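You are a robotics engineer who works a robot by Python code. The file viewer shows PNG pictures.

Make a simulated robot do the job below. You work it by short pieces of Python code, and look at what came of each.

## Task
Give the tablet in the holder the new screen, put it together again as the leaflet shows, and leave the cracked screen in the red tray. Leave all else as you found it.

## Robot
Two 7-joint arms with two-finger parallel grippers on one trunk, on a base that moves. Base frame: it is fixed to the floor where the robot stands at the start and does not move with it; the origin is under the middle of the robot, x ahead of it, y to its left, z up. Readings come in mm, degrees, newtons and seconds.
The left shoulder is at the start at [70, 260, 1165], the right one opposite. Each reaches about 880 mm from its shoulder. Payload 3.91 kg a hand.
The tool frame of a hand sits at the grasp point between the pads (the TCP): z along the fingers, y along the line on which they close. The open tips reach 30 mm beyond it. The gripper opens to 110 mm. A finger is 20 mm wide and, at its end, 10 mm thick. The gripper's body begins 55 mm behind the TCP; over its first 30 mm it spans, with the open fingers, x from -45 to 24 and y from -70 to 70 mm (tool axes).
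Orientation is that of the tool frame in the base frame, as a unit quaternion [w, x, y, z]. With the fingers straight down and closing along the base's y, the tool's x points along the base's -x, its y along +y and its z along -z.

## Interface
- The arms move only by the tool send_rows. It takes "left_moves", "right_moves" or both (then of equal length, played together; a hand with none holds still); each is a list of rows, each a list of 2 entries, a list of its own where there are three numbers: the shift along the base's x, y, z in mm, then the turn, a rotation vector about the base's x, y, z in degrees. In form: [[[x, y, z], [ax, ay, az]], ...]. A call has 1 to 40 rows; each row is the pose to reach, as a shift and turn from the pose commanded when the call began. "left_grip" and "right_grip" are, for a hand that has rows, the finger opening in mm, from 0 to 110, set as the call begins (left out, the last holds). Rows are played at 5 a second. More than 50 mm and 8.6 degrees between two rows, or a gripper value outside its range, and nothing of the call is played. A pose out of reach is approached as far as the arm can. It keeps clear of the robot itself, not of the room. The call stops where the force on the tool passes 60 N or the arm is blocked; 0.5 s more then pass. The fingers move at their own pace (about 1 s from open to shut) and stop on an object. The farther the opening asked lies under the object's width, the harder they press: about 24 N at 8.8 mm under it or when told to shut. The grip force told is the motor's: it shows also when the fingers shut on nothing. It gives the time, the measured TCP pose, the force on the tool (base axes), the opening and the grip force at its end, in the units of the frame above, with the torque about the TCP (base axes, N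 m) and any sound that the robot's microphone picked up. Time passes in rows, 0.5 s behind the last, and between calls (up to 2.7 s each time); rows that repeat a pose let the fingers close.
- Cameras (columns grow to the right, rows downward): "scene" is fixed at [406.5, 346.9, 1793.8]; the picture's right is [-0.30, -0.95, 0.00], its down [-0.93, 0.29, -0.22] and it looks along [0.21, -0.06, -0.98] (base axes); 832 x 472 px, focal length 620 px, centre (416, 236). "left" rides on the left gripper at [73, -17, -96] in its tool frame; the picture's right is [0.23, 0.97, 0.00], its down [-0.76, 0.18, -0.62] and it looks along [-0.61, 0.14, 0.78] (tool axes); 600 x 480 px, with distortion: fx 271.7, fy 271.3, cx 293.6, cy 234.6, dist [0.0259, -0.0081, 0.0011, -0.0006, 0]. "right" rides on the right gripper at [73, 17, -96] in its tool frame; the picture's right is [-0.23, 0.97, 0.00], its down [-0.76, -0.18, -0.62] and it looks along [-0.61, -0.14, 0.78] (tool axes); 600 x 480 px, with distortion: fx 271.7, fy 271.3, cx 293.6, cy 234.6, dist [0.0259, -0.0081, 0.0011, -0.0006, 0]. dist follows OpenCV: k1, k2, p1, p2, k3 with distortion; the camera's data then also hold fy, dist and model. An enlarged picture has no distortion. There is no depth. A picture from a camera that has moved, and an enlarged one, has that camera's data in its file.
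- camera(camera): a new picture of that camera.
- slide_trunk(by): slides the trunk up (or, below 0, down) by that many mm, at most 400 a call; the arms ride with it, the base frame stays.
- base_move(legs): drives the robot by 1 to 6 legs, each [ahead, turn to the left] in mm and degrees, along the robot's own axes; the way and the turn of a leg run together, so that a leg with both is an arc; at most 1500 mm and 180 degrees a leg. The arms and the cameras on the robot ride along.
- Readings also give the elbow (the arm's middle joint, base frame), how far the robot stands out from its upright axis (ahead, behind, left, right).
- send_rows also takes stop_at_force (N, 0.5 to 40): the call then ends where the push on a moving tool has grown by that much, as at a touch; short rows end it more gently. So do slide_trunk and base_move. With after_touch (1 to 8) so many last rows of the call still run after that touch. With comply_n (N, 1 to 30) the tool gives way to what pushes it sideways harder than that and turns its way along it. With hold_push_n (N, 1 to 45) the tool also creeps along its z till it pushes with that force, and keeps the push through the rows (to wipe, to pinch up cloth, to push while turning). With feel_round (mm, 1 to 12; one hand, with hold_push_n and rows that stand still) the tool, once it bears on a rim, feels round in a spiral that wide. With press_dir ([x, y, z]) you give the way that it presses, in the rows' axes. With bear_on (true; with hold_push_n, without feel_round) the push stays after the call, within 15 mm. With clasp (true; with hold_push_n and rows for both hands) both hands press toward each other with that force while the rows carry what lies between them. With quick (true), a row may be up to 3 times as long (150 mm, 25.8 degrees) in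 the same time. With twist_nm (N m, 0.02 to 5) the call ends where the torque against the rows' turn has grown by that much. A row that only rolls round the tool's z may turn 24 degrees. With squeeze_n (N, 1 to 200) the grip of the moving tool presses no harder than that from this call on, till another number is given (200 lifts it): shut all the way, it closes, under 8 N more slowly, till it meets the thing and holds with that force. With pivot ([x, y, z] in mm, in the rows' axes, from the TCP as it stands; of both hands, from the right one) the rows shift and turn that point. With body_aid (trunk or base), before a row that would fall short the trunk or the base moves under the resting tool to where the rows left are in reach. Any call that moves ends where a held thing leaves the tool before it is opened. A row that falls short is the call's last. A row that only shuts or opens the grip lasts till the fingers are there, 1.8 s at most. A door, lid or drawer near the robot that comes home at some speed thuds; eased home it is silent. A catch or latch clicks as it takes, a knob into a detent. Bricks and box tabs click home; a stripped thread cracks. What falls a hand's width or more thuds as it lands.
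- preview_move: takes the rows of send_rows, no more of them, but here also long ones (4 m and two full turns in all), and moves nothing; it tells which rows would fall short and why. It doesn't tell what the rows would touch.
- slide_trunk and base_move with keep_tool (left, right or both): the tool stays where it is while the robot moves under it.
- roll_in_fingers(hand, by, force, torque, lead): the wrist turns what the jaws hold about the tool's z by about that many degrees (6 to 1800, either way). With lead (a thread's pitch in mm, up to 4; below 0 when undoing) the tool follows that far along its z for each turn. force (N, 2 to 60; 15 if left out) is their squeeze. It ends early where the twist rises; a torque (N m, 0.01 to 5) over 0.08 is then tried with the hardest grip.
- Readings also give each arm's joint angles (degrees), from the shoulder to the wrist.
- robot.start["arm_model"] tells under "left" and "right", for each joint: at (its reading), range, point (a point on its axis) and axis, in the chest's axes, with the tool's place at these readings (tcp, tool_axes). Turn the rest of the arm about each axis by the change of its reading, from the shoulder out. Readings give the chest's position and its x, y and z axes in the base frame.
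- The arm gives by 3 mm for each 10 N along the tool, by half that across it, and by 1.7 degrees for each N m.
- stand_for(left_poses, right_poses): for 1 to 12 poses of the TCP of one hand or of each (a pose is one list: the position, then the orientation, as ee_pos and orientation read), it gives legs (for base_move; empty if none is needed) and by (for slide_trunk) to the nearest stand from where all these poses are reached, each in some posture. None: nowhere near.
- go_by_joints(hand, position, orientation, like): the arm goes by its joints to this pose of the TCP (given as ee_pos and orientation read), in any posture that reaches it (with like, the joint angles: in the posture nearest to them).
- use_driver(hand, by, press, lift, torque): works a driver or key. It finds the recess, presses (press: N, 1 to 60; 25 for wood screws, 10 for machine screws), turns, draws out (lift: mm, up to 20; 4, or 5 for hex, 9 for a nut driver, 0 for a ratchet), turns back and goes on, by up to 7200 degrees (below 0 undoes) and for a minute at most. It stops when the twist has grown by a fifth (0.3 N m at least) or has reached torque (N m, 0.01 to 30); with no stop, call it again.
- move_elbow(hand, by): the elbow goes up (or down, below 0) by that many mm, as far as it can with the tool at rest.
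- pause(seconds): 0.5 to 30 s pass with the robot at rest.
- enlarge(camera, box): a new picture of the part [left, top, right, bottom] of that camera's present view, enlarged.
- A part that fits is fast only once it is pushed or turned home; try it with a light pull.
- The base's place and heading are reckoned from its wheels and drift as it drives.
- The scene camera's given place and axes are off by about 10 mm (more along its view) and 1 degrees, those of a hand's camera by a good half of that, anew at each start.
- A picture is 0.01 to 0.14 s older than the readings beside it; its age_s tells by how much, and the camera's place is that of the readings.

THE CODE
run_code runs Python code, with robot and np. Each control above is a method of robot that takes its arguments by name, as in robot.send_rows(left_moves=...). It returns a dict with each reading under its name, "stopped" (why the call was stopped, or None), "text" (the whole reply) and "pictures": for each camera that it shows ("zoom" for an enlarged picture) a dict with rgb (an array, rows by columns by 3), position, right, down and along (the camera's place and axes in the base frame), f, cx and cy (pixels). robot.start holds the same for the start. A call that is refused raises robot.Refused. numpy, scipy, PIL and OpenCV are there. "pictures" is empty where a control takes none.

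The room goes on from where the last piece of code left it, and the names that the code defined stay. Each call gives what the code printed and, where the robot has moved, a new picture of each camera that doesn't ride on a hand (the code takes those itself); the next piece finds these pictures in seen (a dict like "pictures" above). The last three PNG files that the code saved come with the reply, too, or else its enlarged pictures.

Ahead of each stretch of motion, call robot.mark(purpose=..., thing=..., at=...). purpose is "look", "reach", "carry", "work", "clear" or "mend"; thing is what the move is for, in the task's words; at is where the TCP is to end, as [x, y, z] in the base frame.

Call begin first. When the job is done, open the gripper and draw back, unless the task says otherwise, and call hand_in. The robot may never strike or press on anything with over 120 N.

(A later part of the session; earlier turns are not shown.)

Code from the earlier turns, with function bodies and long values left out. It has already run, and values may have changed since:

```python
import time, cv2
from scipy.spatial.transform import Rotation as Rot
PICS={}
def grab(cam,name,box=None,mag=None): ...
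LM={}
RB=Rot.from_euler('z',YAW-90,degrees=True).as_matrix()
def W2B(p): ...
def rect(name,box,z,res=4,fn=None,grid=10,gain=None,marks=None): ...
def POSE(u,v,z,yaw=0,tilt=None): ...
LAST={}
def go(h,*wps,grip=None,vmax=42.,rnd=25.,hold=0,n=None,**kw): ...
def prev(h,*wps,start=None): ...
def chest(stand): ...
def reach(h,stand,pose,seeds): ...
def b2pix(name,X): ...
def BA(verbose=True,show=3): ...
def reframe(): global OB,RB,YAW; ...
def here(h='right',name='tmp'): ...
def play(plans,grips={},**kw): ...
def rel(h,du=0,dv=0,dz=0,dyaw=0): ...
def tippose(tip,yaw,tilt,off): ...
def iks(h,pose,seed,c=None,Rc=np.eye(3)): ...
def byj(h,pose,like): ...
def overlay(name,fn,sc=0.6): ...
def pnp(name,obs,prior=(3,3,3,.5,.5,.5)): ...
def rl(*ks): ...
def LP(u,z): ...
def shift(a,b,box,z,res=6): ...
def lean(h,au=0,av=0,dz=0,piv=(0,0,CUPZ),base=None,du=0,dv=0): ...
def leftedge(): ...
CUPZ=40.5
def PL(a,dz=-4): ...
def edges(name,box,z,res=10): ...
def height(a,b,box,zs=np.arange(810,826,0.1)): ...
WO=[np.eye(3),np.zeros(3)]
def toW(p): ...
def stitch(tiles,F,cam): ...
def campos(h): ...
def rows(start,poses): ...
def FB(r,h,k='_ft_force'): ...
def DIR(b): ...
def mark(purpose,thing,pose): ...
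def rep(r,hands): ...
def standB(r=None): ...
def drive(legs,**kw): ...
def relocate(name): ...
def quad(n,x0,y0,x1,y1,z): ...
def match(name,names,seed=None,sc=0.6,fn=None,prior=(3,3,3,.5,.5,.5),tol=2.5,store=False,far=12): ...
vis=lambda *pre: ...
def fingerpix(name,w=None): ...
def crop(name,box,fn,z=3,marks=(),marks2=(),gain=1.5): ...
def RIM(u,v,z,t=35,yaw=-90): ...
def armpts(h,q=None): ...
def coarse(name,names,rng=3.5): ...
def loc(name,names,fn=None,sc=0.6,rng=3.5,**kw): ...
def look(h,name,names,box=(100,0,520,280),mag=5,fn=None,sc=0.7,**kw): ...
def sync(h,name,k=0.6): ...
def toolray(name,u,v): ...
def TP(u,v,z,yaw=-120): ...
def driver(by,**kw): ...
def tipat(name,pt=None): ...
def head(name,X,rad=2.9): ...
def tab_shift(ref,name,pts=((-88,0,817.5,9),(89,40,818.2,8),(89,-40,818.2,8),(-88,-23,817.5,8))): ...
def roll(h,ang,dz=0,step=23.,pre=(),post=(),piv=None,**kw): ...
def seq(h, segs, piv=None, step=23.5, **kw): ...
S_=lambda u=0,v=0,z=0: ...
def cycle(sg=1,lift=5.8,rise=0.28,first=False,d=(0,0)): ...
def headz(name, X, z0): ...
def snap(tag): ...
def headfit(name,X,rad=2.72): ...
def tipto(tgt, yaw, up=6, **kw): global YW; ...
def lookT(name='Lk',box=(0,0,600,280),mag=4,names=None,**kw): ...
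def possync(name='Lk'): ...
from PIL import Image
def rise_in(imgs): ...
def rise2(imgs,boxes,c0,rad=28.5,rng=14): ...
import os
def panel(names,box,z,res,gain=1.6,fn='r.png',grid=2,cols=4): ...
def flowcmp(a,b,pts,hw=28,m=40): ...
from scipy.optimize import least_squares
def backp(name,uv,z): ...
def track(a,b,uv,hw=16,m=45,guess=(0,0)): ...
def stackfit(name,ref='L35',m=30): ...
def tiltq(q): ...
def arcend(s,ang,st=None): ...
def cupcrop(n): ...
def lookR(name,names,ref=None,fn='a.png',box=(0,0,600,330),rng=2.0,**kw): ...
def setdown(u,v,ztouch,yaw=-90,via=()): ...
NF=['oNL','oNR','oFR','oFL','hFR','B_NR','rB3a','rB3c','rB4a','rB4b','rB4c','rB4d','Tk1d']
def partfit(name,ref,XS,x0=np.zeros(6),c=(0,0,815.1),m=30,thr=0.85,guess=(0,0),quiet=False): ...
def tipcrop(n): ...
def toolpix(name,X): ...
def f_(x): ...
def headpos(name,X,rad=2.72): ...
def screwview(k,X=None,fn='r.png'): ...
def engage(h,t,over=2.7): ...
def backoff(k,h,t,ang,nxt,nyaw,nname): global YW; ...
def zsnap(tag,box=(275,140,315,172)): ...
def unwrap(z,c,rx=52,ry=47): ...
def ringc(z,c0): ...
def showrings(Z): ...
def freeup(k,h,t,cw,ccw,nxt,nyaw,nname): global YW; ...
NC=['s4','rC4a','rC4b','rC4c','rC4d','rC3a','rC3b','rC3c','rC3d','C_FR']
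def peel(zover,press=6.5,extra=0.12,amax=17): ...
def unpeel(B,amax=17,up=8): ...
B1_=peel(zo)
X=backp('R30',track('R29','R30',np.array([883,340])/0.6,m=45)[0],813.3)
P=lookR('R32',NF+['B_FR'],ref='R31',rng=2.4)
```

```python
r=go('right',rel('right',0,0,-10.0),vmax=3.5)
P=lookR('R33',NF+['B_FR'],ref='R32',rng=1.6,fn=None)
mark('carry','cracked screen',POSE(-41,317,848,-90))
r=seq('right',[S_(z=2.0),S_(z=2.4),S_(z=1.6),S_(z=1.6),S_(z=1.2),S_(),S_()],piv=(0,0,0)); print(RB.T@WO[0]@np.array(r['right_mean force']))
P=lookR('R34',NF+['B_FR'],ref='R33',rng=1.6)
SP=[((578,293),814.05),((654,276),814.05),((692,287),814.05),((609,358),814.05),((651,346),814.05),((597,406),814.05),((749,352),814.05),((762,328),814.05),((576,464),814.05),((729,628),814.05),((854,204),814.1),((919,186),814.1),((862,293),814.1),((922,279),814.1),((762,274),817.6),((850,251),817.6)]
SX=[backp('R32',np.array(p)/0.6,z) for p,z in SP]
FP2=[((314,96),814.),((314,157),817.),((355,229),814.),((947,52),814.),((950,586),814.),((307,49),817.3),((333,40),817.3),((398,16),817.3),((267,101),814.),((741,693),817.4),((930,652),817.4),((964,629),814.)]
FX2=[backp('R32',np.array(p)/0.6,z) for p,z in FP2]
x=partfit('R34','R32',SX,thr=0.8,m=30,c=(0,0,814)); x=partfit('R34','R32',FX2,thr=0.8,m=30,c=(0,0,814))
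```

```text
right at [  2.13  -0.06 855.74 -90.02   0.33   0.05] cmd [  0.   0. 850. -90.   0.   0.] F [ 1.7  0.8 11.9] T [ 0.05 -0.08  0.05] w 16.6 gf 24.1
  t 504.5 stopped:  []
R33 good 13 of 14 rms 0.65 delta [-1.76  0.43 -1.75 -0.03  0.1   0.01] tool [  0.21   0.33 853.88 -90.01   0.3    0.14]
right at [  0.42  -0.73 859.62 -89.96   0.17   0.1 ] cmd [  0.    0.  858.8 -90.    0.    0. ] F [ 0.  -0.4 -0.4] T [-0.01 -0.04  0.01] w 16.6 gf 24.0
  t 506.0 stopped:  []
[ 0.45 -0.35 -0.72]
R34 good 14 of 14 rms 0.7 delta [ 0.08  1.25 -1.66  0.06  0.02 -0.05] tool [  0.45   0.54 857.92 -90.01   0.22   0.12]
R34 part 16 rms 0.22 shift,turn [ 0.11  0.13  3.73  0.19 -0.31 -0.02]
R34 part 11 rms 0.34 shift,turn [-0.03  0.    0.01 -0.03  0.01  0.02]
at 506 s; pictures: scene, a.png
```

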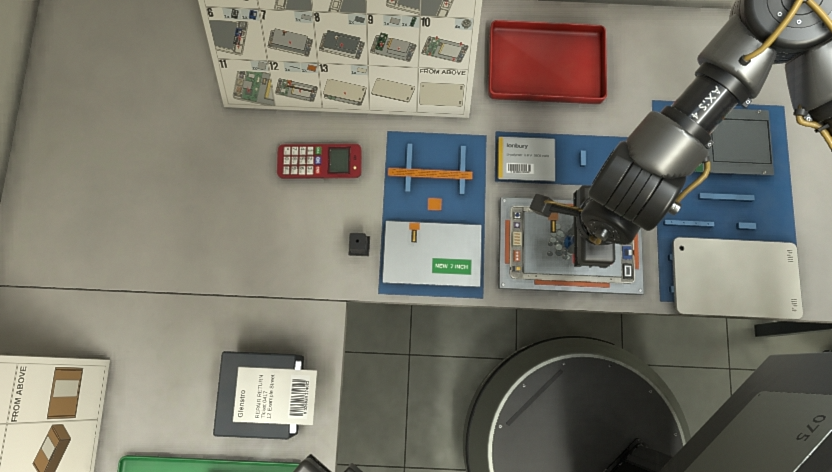

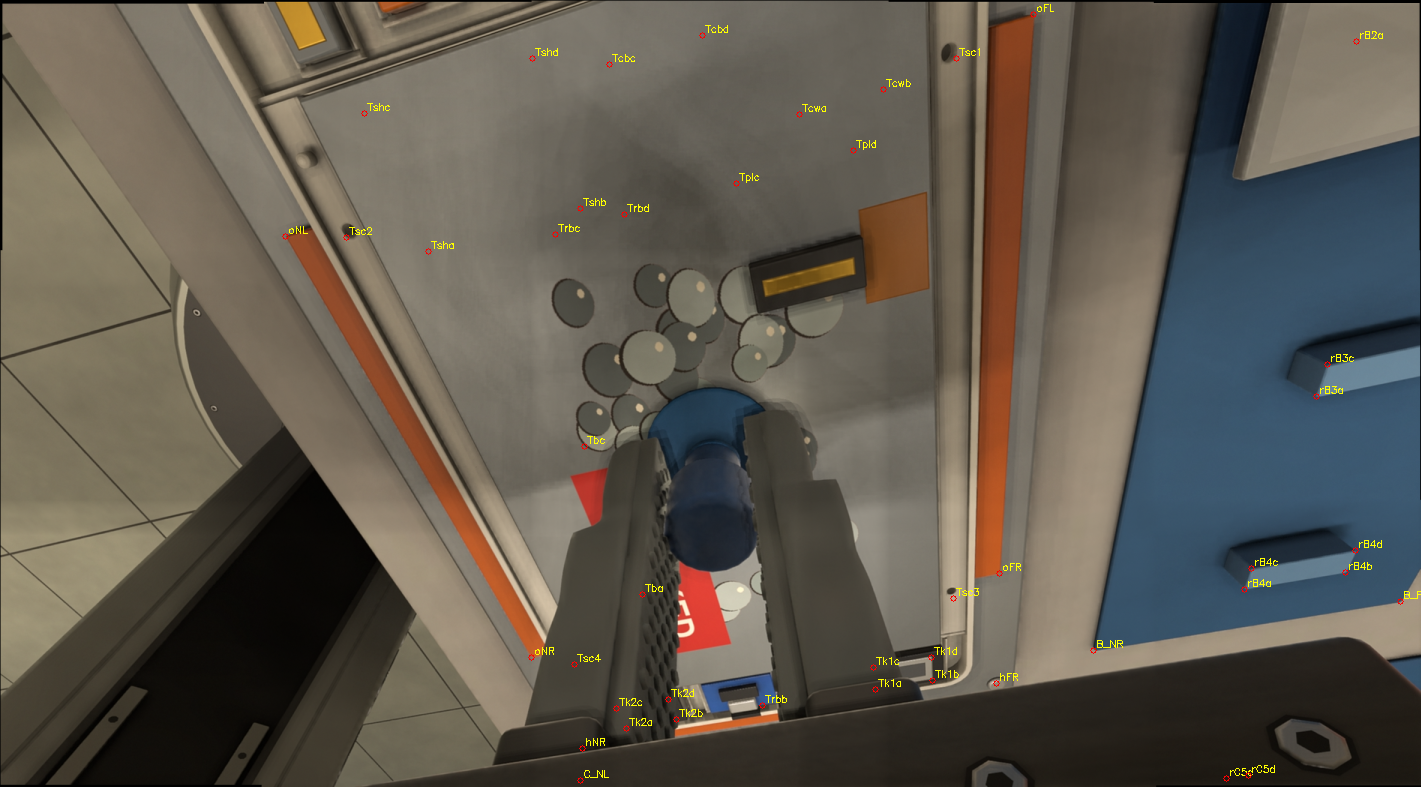

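```python
a=rect('S0',(-160,230,80,405),828,3,'t1.png',grid=20,gain=1.3); b=rect('S0',(-160,230,80,405),802,3,'t2.png',grid=20,gain=1.3)
Image.fromarray(np.hstack([np.array(Image.open(f)) for f in('t1.png','t2.png')])).save('r.png'); os.remove('t1.png'); os.remove('t2.png')
panel(['R9','R13','R16'],(-160,230,80,405),828,2.4,gain=1.2,fn='r2.png',grid=20,cols=3)
```

```text
at 506 s; pictures: r.png, r2.png
```

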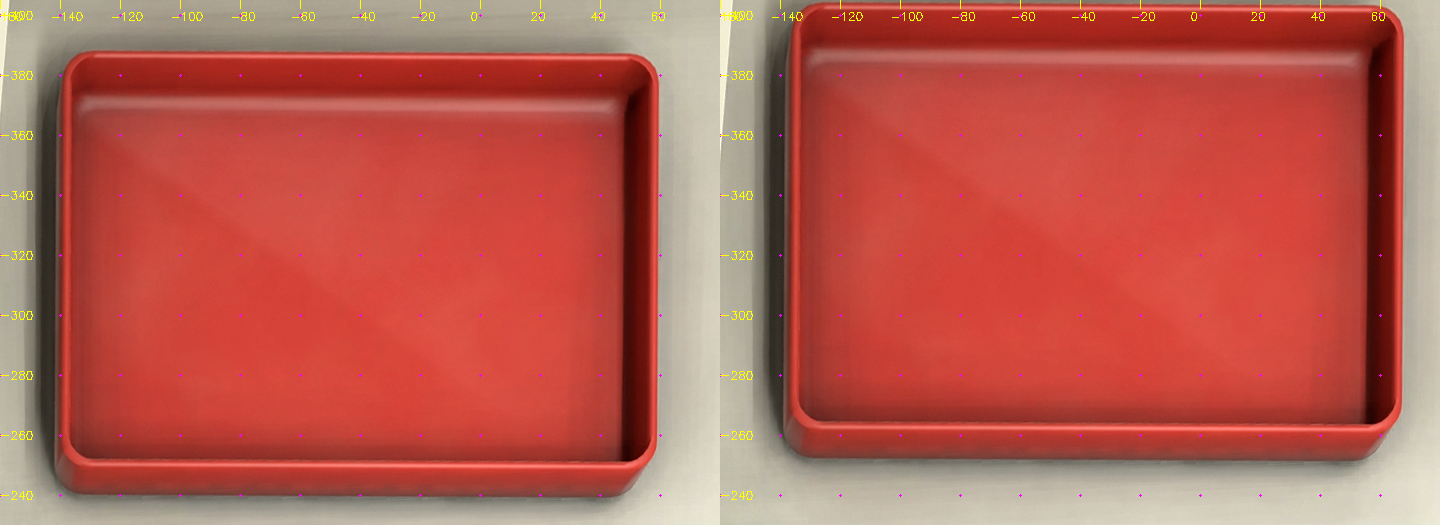

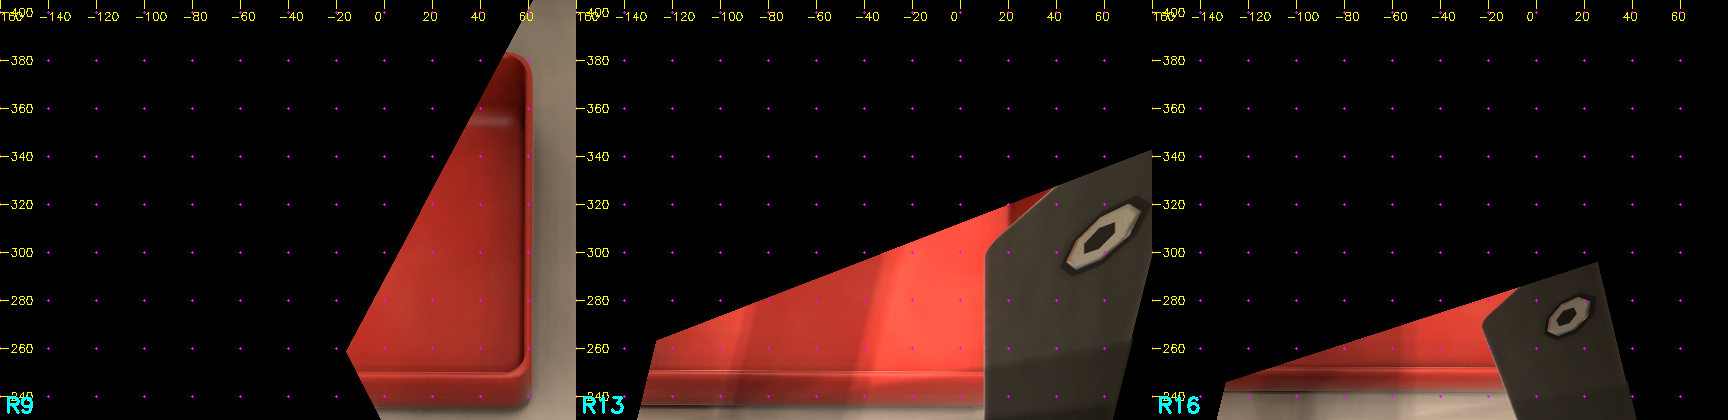

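```python
for p in[(1180,660),(1420,495)]: print('R9 back line',backp('R9',np.array(p)/0.6,799.3))
S=PICS['S0']; k=S['f']/620
sp=lambda x,y: np.array([S['cx']+(x-416)*k,S['cy']+(y-236)*k])
for p in[(830,12),(700,6),(470,118),(222,108)]: print('scene',p,backp('S0',sp(*p),799.3))
for z in(850,900,950,1000): print(z,backp('S0',sp(484,0),z),backp('S0',sp(199,0),z))
st=(*standB(),1174); c,Rc=chest(st)
for tilt in(0,17):
    ps=lean('right',tilt,base=POSE(-39.5,316,846,-90),piv=(0,-15,CUPZ)); q,e,pt=reach('right',st,ps,[LAST['right_joint angles']]); print(tilt,e,q.round(0)); print(np.array([W2B(Rc@p+c) for p in pt]).round(0))
prev('right',POSE(0,20,890,-90),POSE(-39.5,316,890,-90),POSE(-39.5,316,846,-90),lean('right',17,base=POSE(-39.5,316,840,-90),piv=(0,-15,CUPZ)))
Image.fromarray(PICS['R0']['rgb']).resize((1185,715)).save('a.png')
```

```text
R9 back line [178.38 448.74 799.3 ]
R9 back line [ 62.83 450.93 799.3 ]
scene (830, 12) [473.1  450.39 799.3 ]
scene (700, 6) [239.43 451.33 799.3 ]
scene (470, 118) [-169.    217.15  799.3 ]
scene (222, 108) [-596.02  215.95  799.3 ]
850 [-154.47  411.49  850.  ] [-638.98  388.45  850.  ]
900 [-159.55  378.52  900.  ] [-618.48  356.7   900.  ]
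950 [-164.64  345.55  950.  ] [-597.98  324.95  950.  ]
1000 [-169.72  312.59 1000.  ] [-577.47  293.2  1000.  ]
0 0.08165500923043385 [  96.   23. -128.   57.  -62.   24.  -98.]
[[ 260. -208. 1174.]
 [ 311. -157. 1174.]
 [ 270.  -52. 1185.]
 [ 149.  185. 1194.]
 [ -44.  285. 1107.]
 [ -40.  316. 1036.]
 [ -40.  316.  981.]]
17 0.24627300718075262 [  99.   26. -127.   77.  -62.   -2.  -83.]
[[ 260. -208. 1174.]
 [ 311. -157. 1174.]
 [ 275.  -51. 1190.]
 [ 167.  192. 1210.]
 [ -40.  228. 1105.]
 [ -39.  248. 1030.]
 [ -39.  264.  978.]]
every row is in reach
at 506 s; pictures: scene, a.png
```

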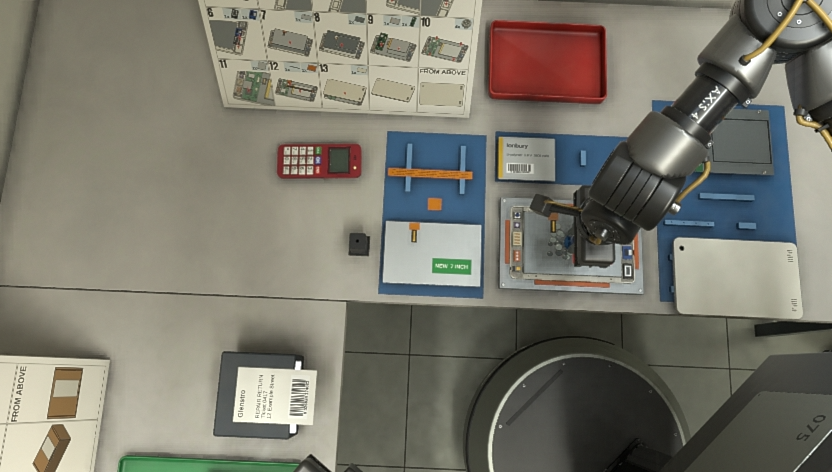

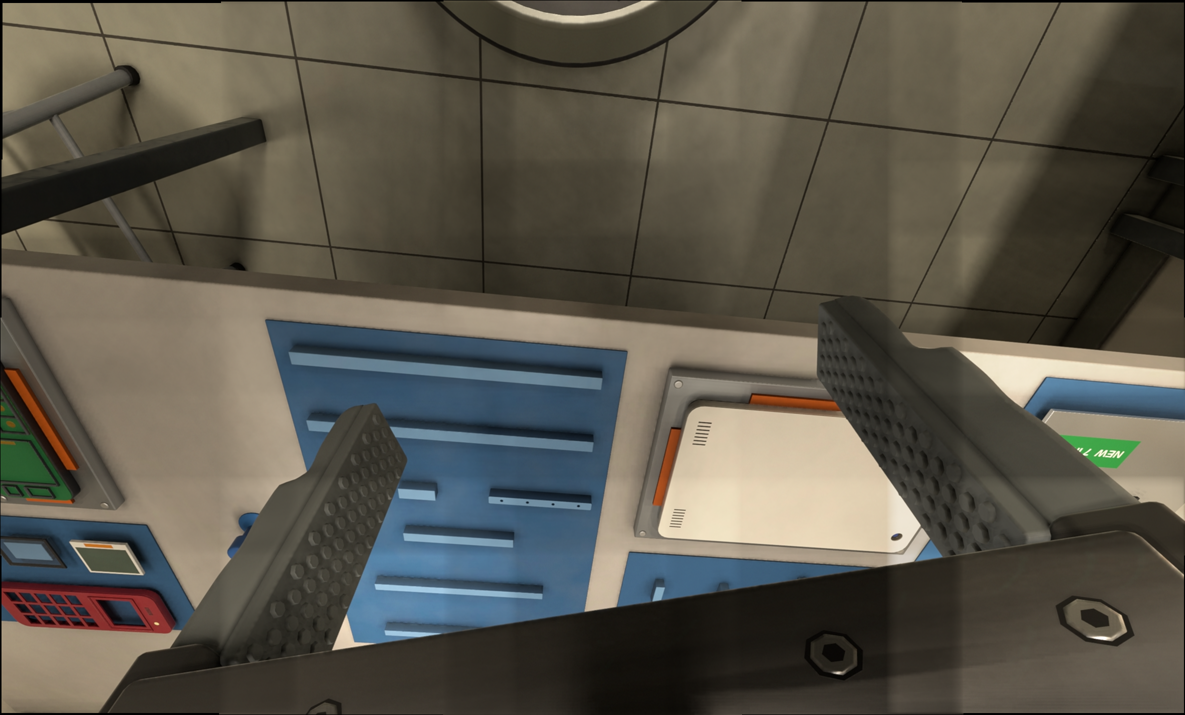

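```python
r=go('right',POSE(0,4,884,-90),POSE(-33,314,888,-90),POSE(-33,317,852,-90),rnd=14)
r=go('right',POSE(-33,317,844.0,-90),vmax=3.5,hold=2); print(RB.T@WO[0]@np.array(r['right_mean force']))
P=grab('right','R35',box=[0,0,600,330],mag=4); P['w']=LAST['right_grip_width']; overlay('R35','a.png',0.6)
```

```text
right at [-33.32 318.71 852.28 -90.     0.17  -0.02] cmd [-33. 317. 852. -90.   0.   0.] F [ 0.9  0.3 -0.1] T [ 0.01 -0.01  0.02] w 16.6 gf 24.1
  t 509.3 stopped:  []
right at [-32.13 317.09 846.25 -89.99   0.23   0.14] cmd [-33. 317. 844. -90.   0.   0.] F [0.6 0.6 2.1] T [-0.    0.01  0.03] w 16.6 gf 24.3
  t 510.8 stopped:  []
[0.39 0.86 1.94]
at 511 s; pictures: scene, a.png
```

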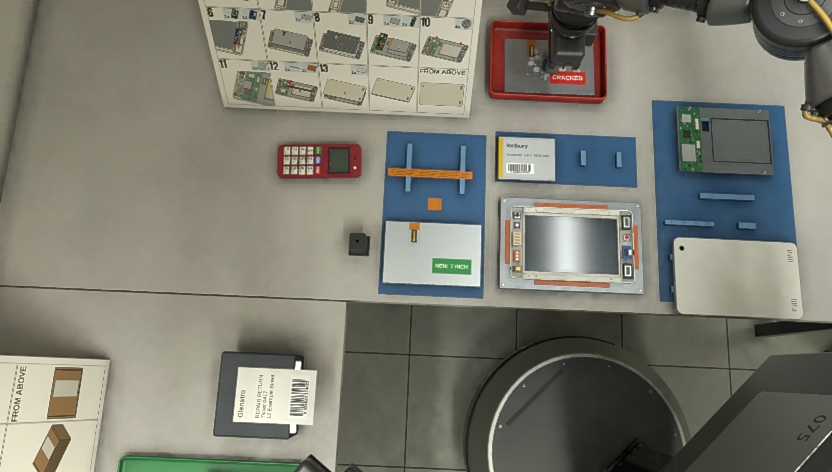

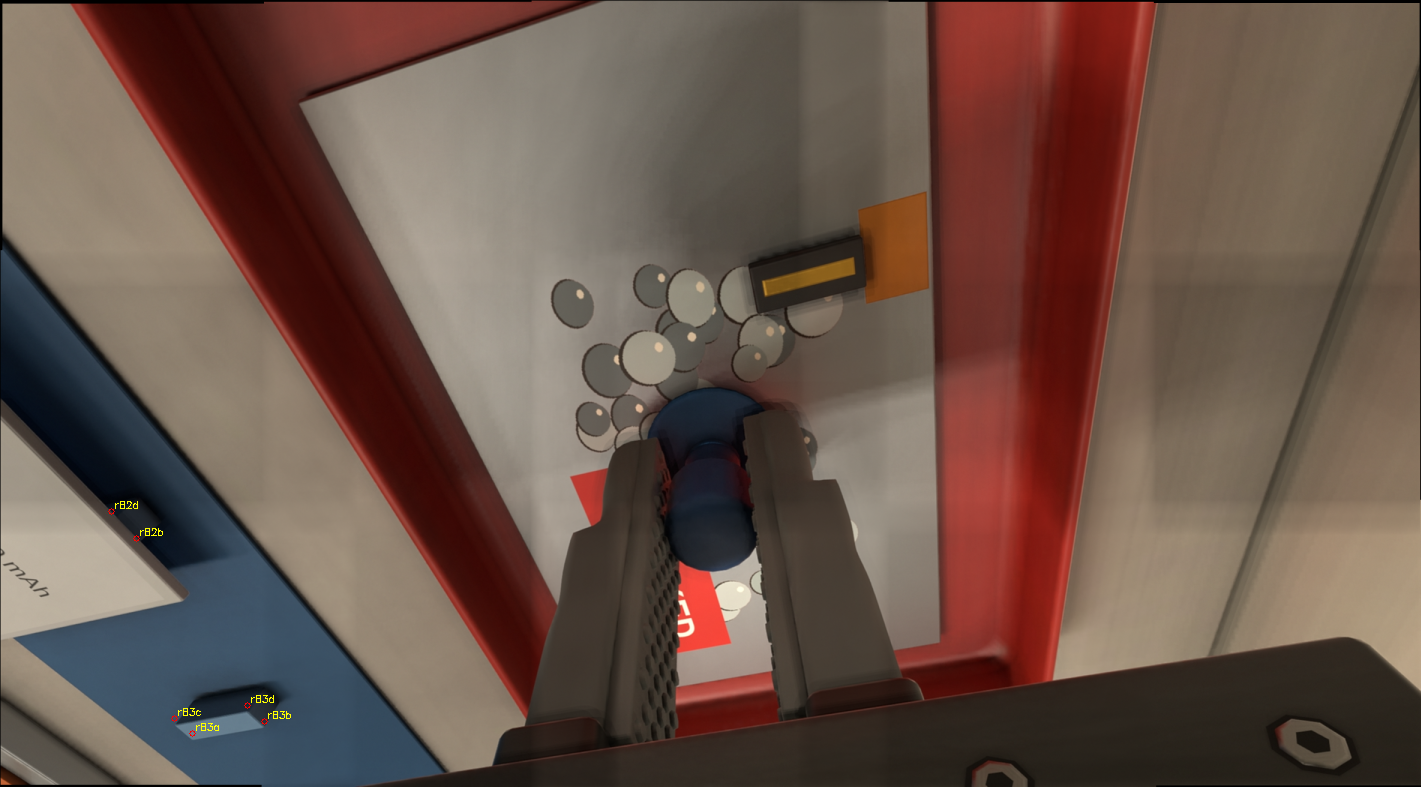

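```python
def peel(zover,press=6.0,extra=0.12,amax=17,sg=-1):
    B=rel('right',0,0,-zover); p=[rel('right',0,0,-zover*0.6),rel('right',0,0,-zover-1.0)] if zover>0.5 else []
    p+=[rel('right',0,0,-zover-press*0.6)]+[lean('right',sg*a,dz=-press-extra*min(a,14),base=B,piv=(0,-sg*15,CUPZ)) for a in(0,2,6,10,14,amax)]
    r=play({'right':p},{}); return B
def unpeel(B,amax=17,up=8,sg=-1): return play({'right':[lean('right',sg*amax,dz=d,base=B,piv=(0,-sg*15,CUPZ)) for d in(-5,-0.5,up*0.6,up)]},{})
B1_=peel(-1.1,press=5.5,sg=1)
P=grab('right','R36',box=[0,0,600,330],mag=4); P['w']=LAST['right_grip_width']
mark('clear','cracked screen',lean('right',17,dz=8,base=B1_,piv=(0,-15,CUPZ)))
r=unpeel(B1_,sg=1)
P=grab('right','R37',box=[0,0,600,330],mag=4); P['w']=LAST['right_grip_width']
Image.fromarray(np.hstack([cv2.resize(PICS[n]['rgb'],None,fx=0.35,fy=0.35,interpolation=cv2.INTER_AREA) for n in('R36','R37')])).save('a.png')
```

```text
right at [-32.78 305.27 847.08 -90.26  17.36   0.43] cmd [-33.   304.5  840.54 -90.    17.    -0.  ] F [ 1.4  0.9 10.7] T [ 0.05 -0.    0.  ] w 16.6 gf 24.4
  t 512.7 stopped:  []
right at [-33.32 303.42 857.14 -90.16  16.86  -0.08] cmd [-33.   304.5  855.72 -90.    17.    -0.  ] F [-0.6  0.6 -0.8] T [0.01 0.03 0.  ] w 16.6 gf 24.1
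  t 513.9 stopped:  []
at 514 s; pictures: scene, a.png
```

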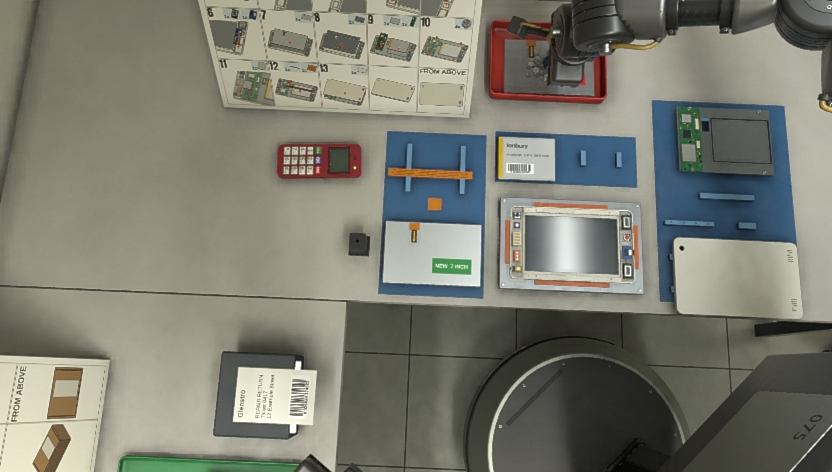

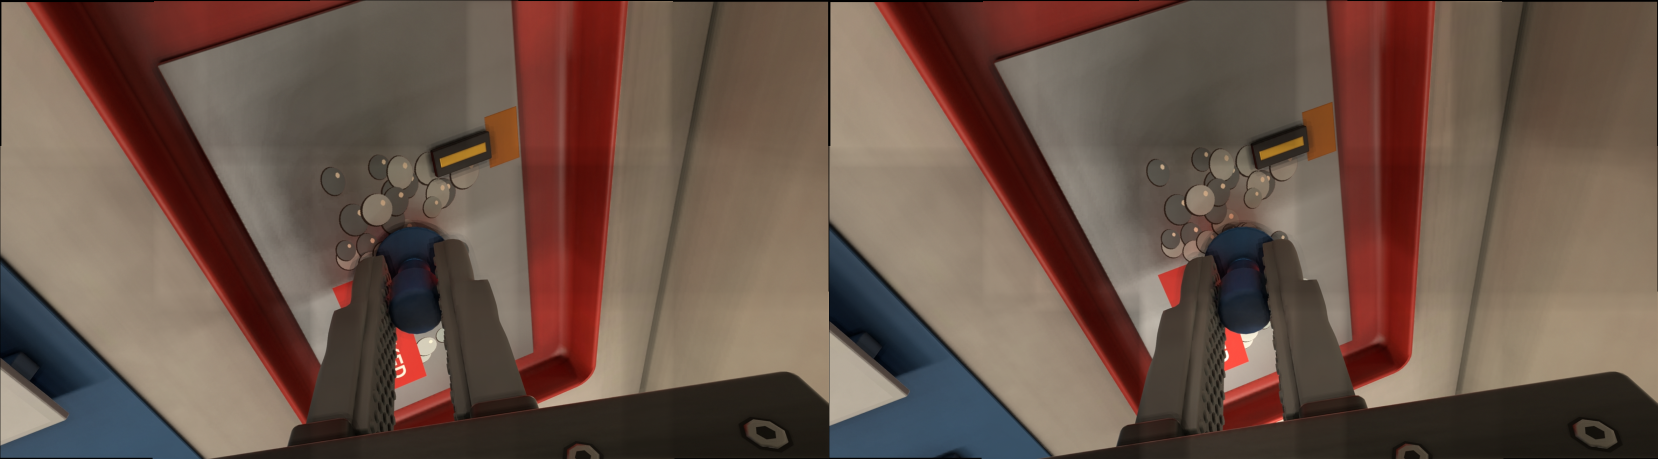

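```python
NS={n:W2B(LM[n]) for n in('N_FL','N_FR','N_NL','N_NR')}; print(NS); cN=np.mean(list(NS.values()),0); print(cN)
tg=POSE(cN[0],cN[1],860,-90)
mark('reach','new screen',tg)
prev('right',POSE(-36,296,888,-90),POSE(-55,170,892,-90),POSE(cN[0]+5,cN[1]+5,880,-90),tg)
r=go('right',POSE(-34,302,890,-90,),POSE(-55,170,892,-90),POSE(cN[0]+5,cN[1]+5,880,-90),tg,rnd=22)
P=grab('right','R38',box=[0,0,600,330],mag=4); P['w']=LAST['right_grip_width']; overlay('R38','a.png',0.6)
z=robot.enlarge(camera='scene',box=[492,190,652,300])['pictures']['zoom']['rgb']; Image.fromarray(z).resize((z.shape[1]*3//2,z.shape[0]*3//2),Image.BICUBIC).save('z.png')
```

```text
{'N_FL': array([-302.96,   25.05,  813.64]), 'N_FR': array([-147.57,   25.05,  813.59]), 'N_NL': array([-302.93,  -75.23,  813.63]), 'N_NR': array([-147.54,  -75.13,  813.61])}
[-225.25  -25.07  813.62]
every row is in reach
right at [-225.58  -26.04  861.06  -90.05    0.07    0.09] cmd [-225.25  -25.07  860.    -90.      0.      0.  ] F [-0.7  0.4  0.6] T [-0.    0.01 -0.01] w 16.6 gf 23.9
  t 517.1 stopped:  []
at 517 s; pictures: scene, a.png, z.png
```

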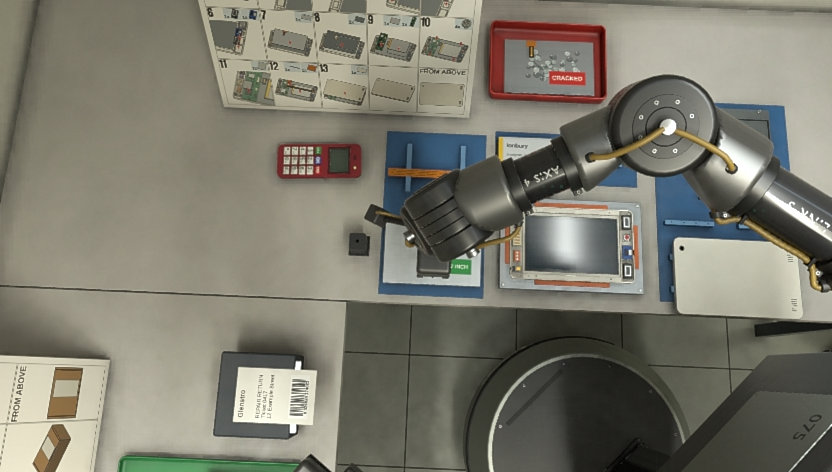

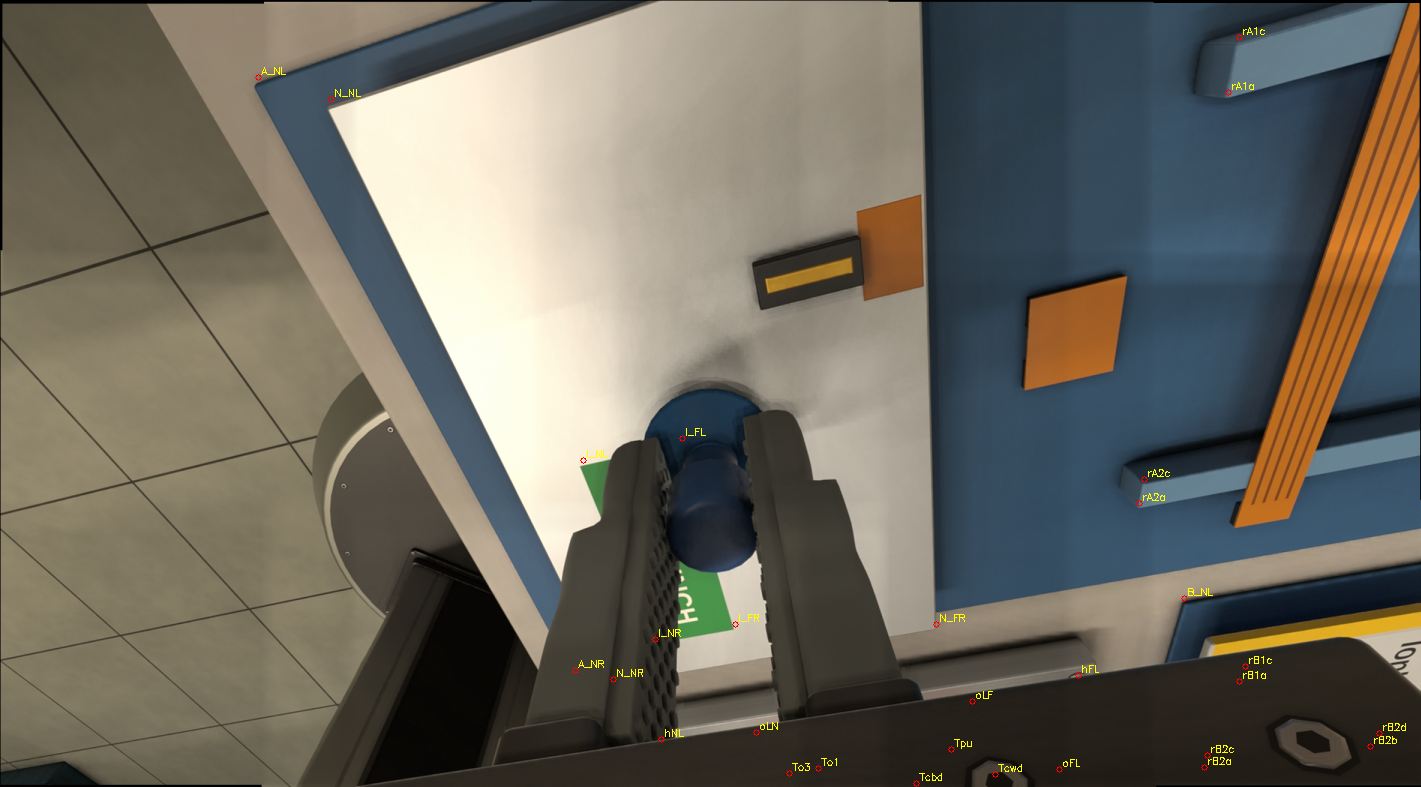

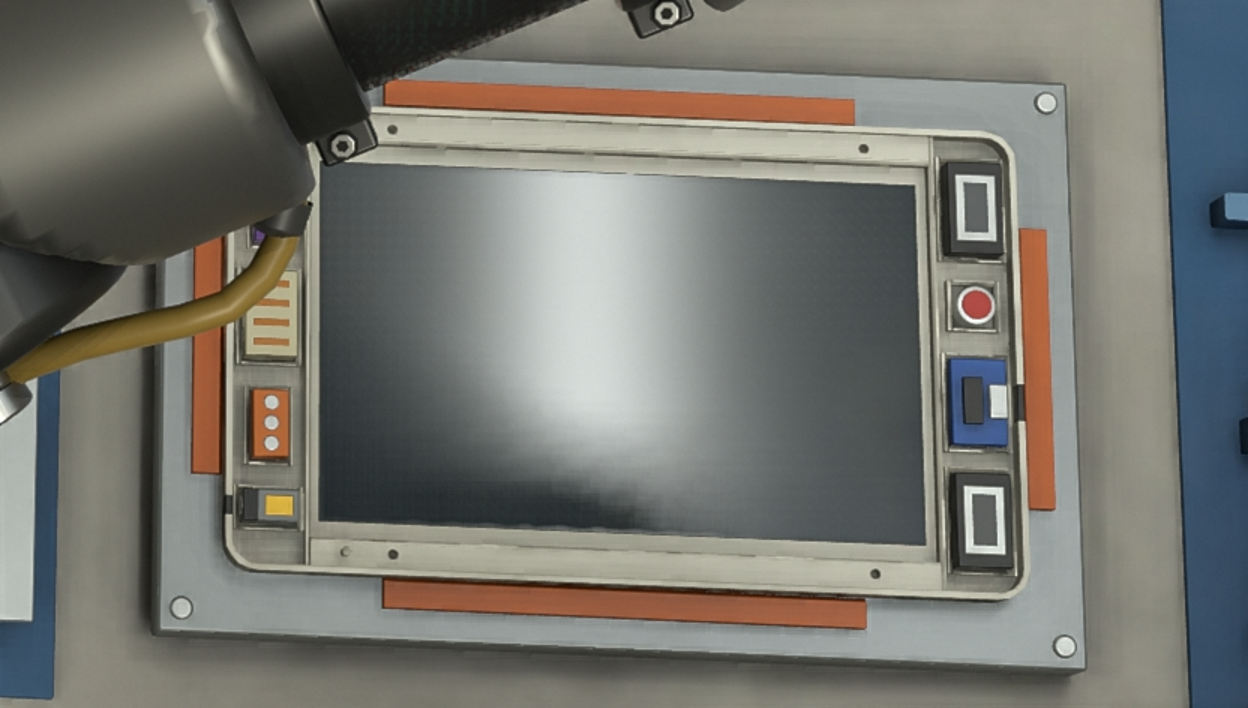

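```python
NN=['A_NL','N_NL','N_FR','l_NL','l_FR','rA2a','rA2c','rA1a','rA1c','B_NL']
match('R38',NN,seed={'A_NL':(256,87),'N_NL':(328,109),'N_FR':(935,628),'l_NL':(580,466),'l_FR':(733,629),'rA2a':(1137,508),'B_NL':(1183,602)},prior=(4,4,4,.2,.2,.4))
sync('right','R38',k=0)
r=go('right',POSE(cN[0]+0.2,cN[1],857,-90),POSE(cN[0]+0.2,cN[1],849.9,-90),vmax=3.5,rnd=2)
P=lookR('R39',NN,ref='R38',rng=1.6,fn=None)
mark('carry','new screen',POSE(0,0,854,-90))
r=go('right',POSE(cN[0]+1,cN[1],876,-90),POSE(-3,0,876,-90),POSE(0,0,862.5,-90),rnd=10,vmax=36)
P=lookR('R40',NF+['B_FR'],ref='R34',rng=2.4)
```

```text
R38 good 9 of 10 rms 0.75 delta [-1.18  1.21 -1.22 -0.06 -0.18 -0.09] tool [-226.49  -25.05  860.09  -90.15    0.02   -0.09]
right at [-224.25  -25.79  854.24  -90.06    0.21    0.24] cmd [-225.05  -25.07  849.9   -90.      0.      0.  ] F [-2.6  1.1  4.4] T [0.03 0.03 0.04] w 16.6 gf 23.9
  t 518.3 stopped:  []
R39 good 9 of 10 rms 0.62 delta [-1.07  0.96 -1.8  -0.08 -0.2  -0.03] tool [-224.99  -25.01  852.72  -90.09    0.13    0.03]
right at [  1.45  -0.43 863.89 -90.17   0.1    0.07] cmd [  0.    0.  862.5 -90.    0.    0. ] F [-1.1  0.  -1.1] T [ 0.02 -0.   -0.01] w 16.6 gf 24.1
  t 520.7 stopped:  []
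R40 good 11 of 14 rms 0.32 delta [-0.11  0.95 -1.37  0.01  0.05  0.03] tool [  1.28   0.57 862.45 -90.14   0.1    0.11]
at 521 s; pictures: scene, a.png
```

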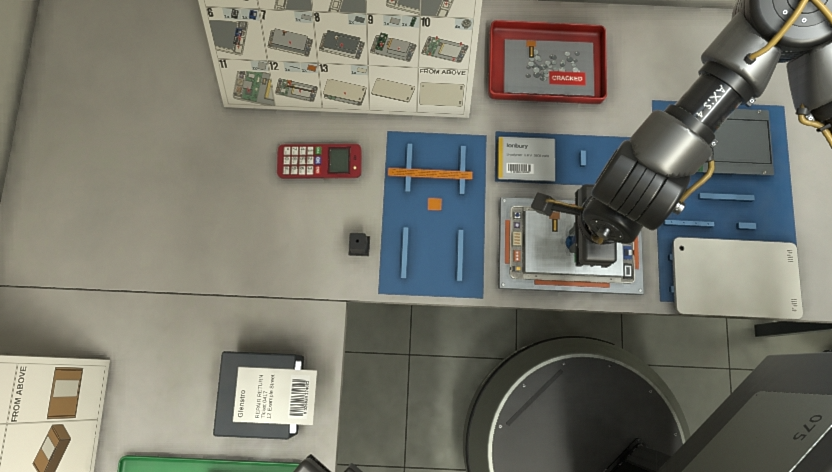

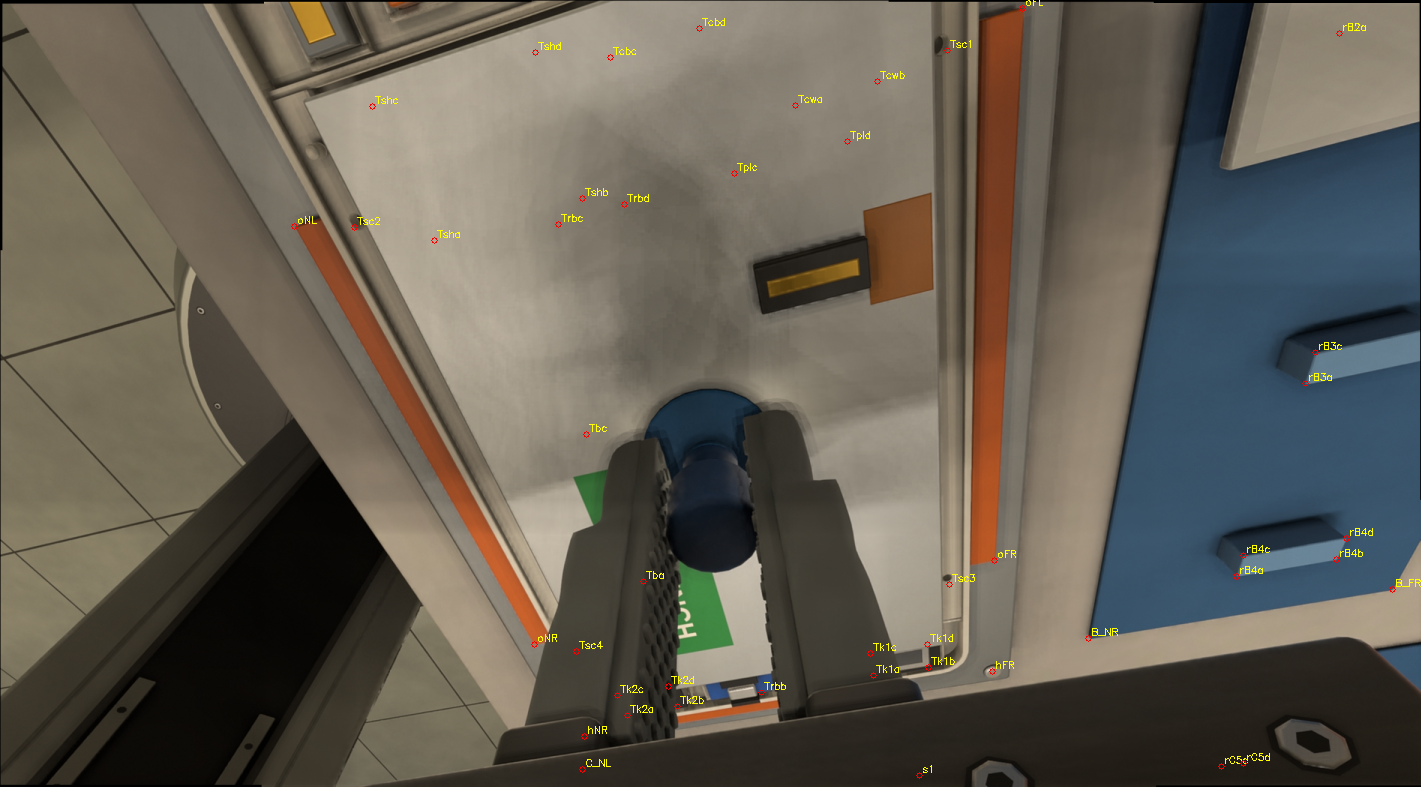

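```python
def corner(name,p,w=6):
    g=cv2.GaussianBlur(PICS[name]['rgb'].astype(np.float32),(0,0),0.8); best=None; q=np.array(p,float)
    for it in range(8):
        x,y=int(round(q[0])),int(round(q[1])); A=np.zeros((2,2)); b=np.zeros(2); Y,X=np.mgrid[y-w:y+w+1,x-w:x+w+1]; wt=np.exp(-((X-q[0])**2+(Y-q[1])**2)/(w*w))*(((X-q[0])**2+(Y-q[1])**2)>2.5)
        for k in range(3):
            gx=(g[y-w:y+w+1,x-w+1:x+w+2,k]-g[y-w:y+w+1,x-w-1:x+w,k]); gy=(g[y-w+1:y+w+2,x-w:x+w+1,k]-g[y-w-1:y+w,x-w:x+w+1,k])
            A+=np.array([[(wt*gx*gx).sum(),(wt*gx*gy).sum()],[(wt*gx*gy).sum(),(wt*gy*gy).sum()]]); b+=np.array([(wt*(gx*gx*X+gx*gy*Y)).sum(),(wt*(gx*gy*X+gy*gy*Y)).sum()])
        q=np.linalg.solve(A,b)
    return q
def fitpts(name,X,U,c,x0=np.zeros(6),prior=None):
    X=np.array(X);U=np.array(U); c=np.array(c,float); T=lambda x,Y:(np.atleast_2d(Y)-c)@Rot.from_rotvec(np.radians(x[3:])).as_matrix().T+c+x[:3]
    s=least_squares(lambda x:(b2pix(name,T(x,X))-U).ravel(),x0,loss='soft_l1'); print(name,'n',len(X),'res',np.hypot(*s.fun.reshape(-1,2).T).round(1),'shift,turn',s.x.round(2)); return s.x
# model of the new screen from its picture on the rails, centred on its corners
P38=[((328,109),813.62),((935,628),813.62),((580,466),813.62),((733,629),813.62),((857,211),813.65),((921,195),813.65),((864,301),813.65),((923,287),813.65),((765,277),817.2),((852,257),817.2),((854,272),817.2),((768,294),817.2)]
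NX=np.array([backp('R38',corner('R38',np.array(p)/0.6),z) for p,z in P38])-cN+[0,0,814.05]; print(NX.round(2))
def screenfit(name,x0):
    c=np.array([0,0,814.05]); T=lambda x,Y:(np.atleast_2d(Y)-c)@Rot.from_rotvec(np.radians(x[3:])).as_matrix().T+c+x[:3]
    U=[corner(name,p,8) for p in b2pix(name,T(np.array(x0,float),NX))]; U=[corner(name,p) for p in U]; return fitpts(name,NX,U,c,np.array(x0,float))
xo=screenfit('R32',[-0.4,0.,0,0,0,0]); xo2=screenfit('R34',[-0.3,0.1,3.7,0,0,0]); xn=screenfit('R40',[1,1,8.3,0,0,0]); xf=partfit('R40','R32',FX2,thr=0.8,m=30,c=(0,0,814))
```

```text
[[-77.39 -49.94 814.05]
 [ 77.7   50.04 814.05]
 [  0.31 -32.36 814.05]
 [ 63.57  -7.61 814.05]
 [-39.35  37.59 814.08]
 [-38.93  50.02 814.08]
 [-22.38  37.55 814.08]
 [-22.72  49.98 814.08]
 [-32.65  18.58 817.63]
 [-32.48  35.28 817.63]
 [-29.61  35.25 817.63]
 [-29.77  18.6  817.63]]
R32 n 12 res [5.1 8.6 3.2 1.9 1.4 2.8 0.9 2.1 1.3 0.  0.2 1.6] shift,turn [-0.75 -0.37  1.72  0.5   0.42  0.2 ]
R34 n 12 res [5.9 7.8 3.6 3.8 1.8 5.1 1.4 5.  2.3 0.2 0.4 2.1] shift,turn [-0.72 -0.29  5.71  1.14 -0.16  0.24]
R40 n 12 res [0.3 1.9 0.4 0.9 0.4 4.  0.8 2.9 0.1 0.5 0.7 0.5] shift,turn [ 0.92  0.51  9.18 -0.26 -0.21 -0.06]
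R40 part 9 rms 0.62 shift,turn [-0.08 -0.05 -0.07  0.31  0.16  0.02]
at 521 s; pictures: none, as the robot has not moved
```

```python
print(np.array(FX2).round(2))
ims=[]
for n,z in(('R32',814.05),('R40',814.05),('R40',823.0)):
    row=[]
    for bx in[(-83,-58,-69,-44),(68,44,82,58),(-62,44,-48,58),(10,-58,24,-44)]:
        rect(n,bx,z,30,'t_.png',grid=2,gain=1.4); row.append(np.array(Image.open('t_.png')))
    ims.append(np.hstack(row))
os.remove('t_.png'); Image.fromarray(np.vstack(ims)).save('r.png')
```

```text
[[-78.08 -50.74 814.  ]
 [-70.17 -54.5  817.  ]
 [-57.89 -55.4  814.  ]
 [-58.34  54.51 814.  ]
 [ 62.44  54.82 814.  ]
 [-83.62 -46.64 817.3 ]
 [-83.63 -41.93 817.3 ]
 [-83.82 -30.34 817.3 ]
 [-79.38 -58.97 814.  ]
 [ 88.82  -9.82 817.4 ]
 [ 84.28  48.01 817.4 ]
 [ 80.65  58.8  814.  ]]
at 521 s; pictures: r.png
```

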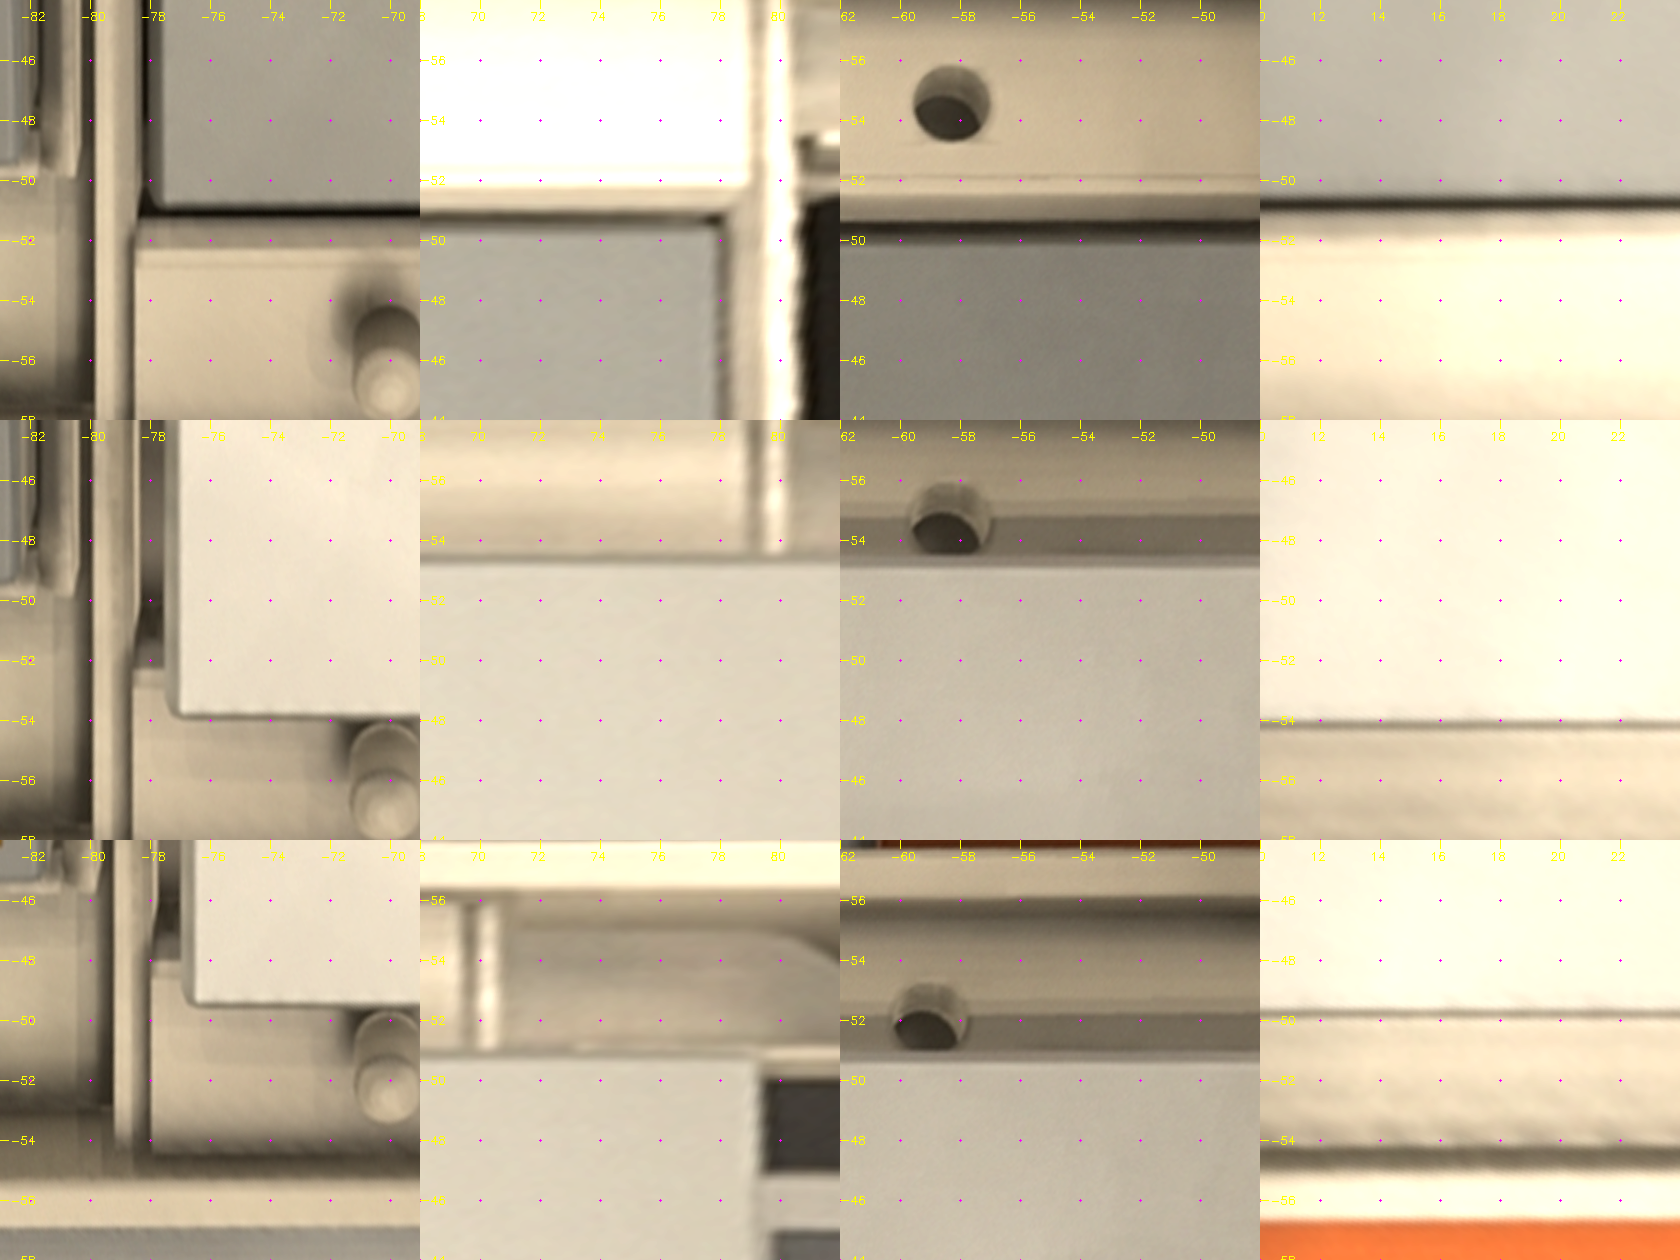

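```python
r=go('right',rel('right',-1.35,-0.7,-2.5,0.18),rel('right',-1.35,-0.7,-9.7,0.18),vmax=2.4,rnd=1,hold=2); print(RB.T@WO[0]@np.array(r['right_mean force']))
P=lookR('R41',NF+['B_FR'],ref='R40',rng=1.6)
xn=screenfit('R41',[-0.3,-0.2,0.3,0,0,0.1]); xf=partfit('R41','R32',FX2,thr=0.8,m=30,c=(0,0,814))
ims=[]
for n,z in(('R33',814.05),('R41',814.05)):
    row=[]
    for bx in[(-83,-58,-69,-44),(68,44,82,58),(-62,44,-48,58),(10,-58,24,-44)]:
        rect(n,bx,z,30,'t_.png',grid=2,gain=1.3); row.append(np.array(Image.open('t_.png')))
    ims.append(np.hstack(row))
os.remove('t_.png'); Image.fromarray(np.vstack(ims)).save('r.png')
```

```text
right at [  0.89  -0.41 855.23 -89.72   0.12   0.03] cmd [ -1.35  -0.7  852.8  -89.82   0.     0.  ] F [0.8 0.8 2.5] T [ 0.04  0.04 -0.03] w 16.6 gf 24.3
  t 522.6 stopped:  []
[0.57 0.23 1.71]
R41 good 11 of 12 rms 0.62 delta [-1.14 -0.07 -1.32  0.01  0.04  0.05] tool [ -0.3   -0.41 853.86 -89.67   0.13   0.07]
R41 n 12 res [  3.5   4.    2.5   4.8   1.6 174.5   1.9   4.    1.3   0.2   0.5   1.5] shift,turn [-1.08 -0.54  1.85  1.   -0.24  0.4 ]
R41 part 12 rms 0.83 shift,turn [-0.08 -0.08  0.08 -0.02 -0.05  0.02]
at 523 s; pictures: scene, a.png, r.png
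```

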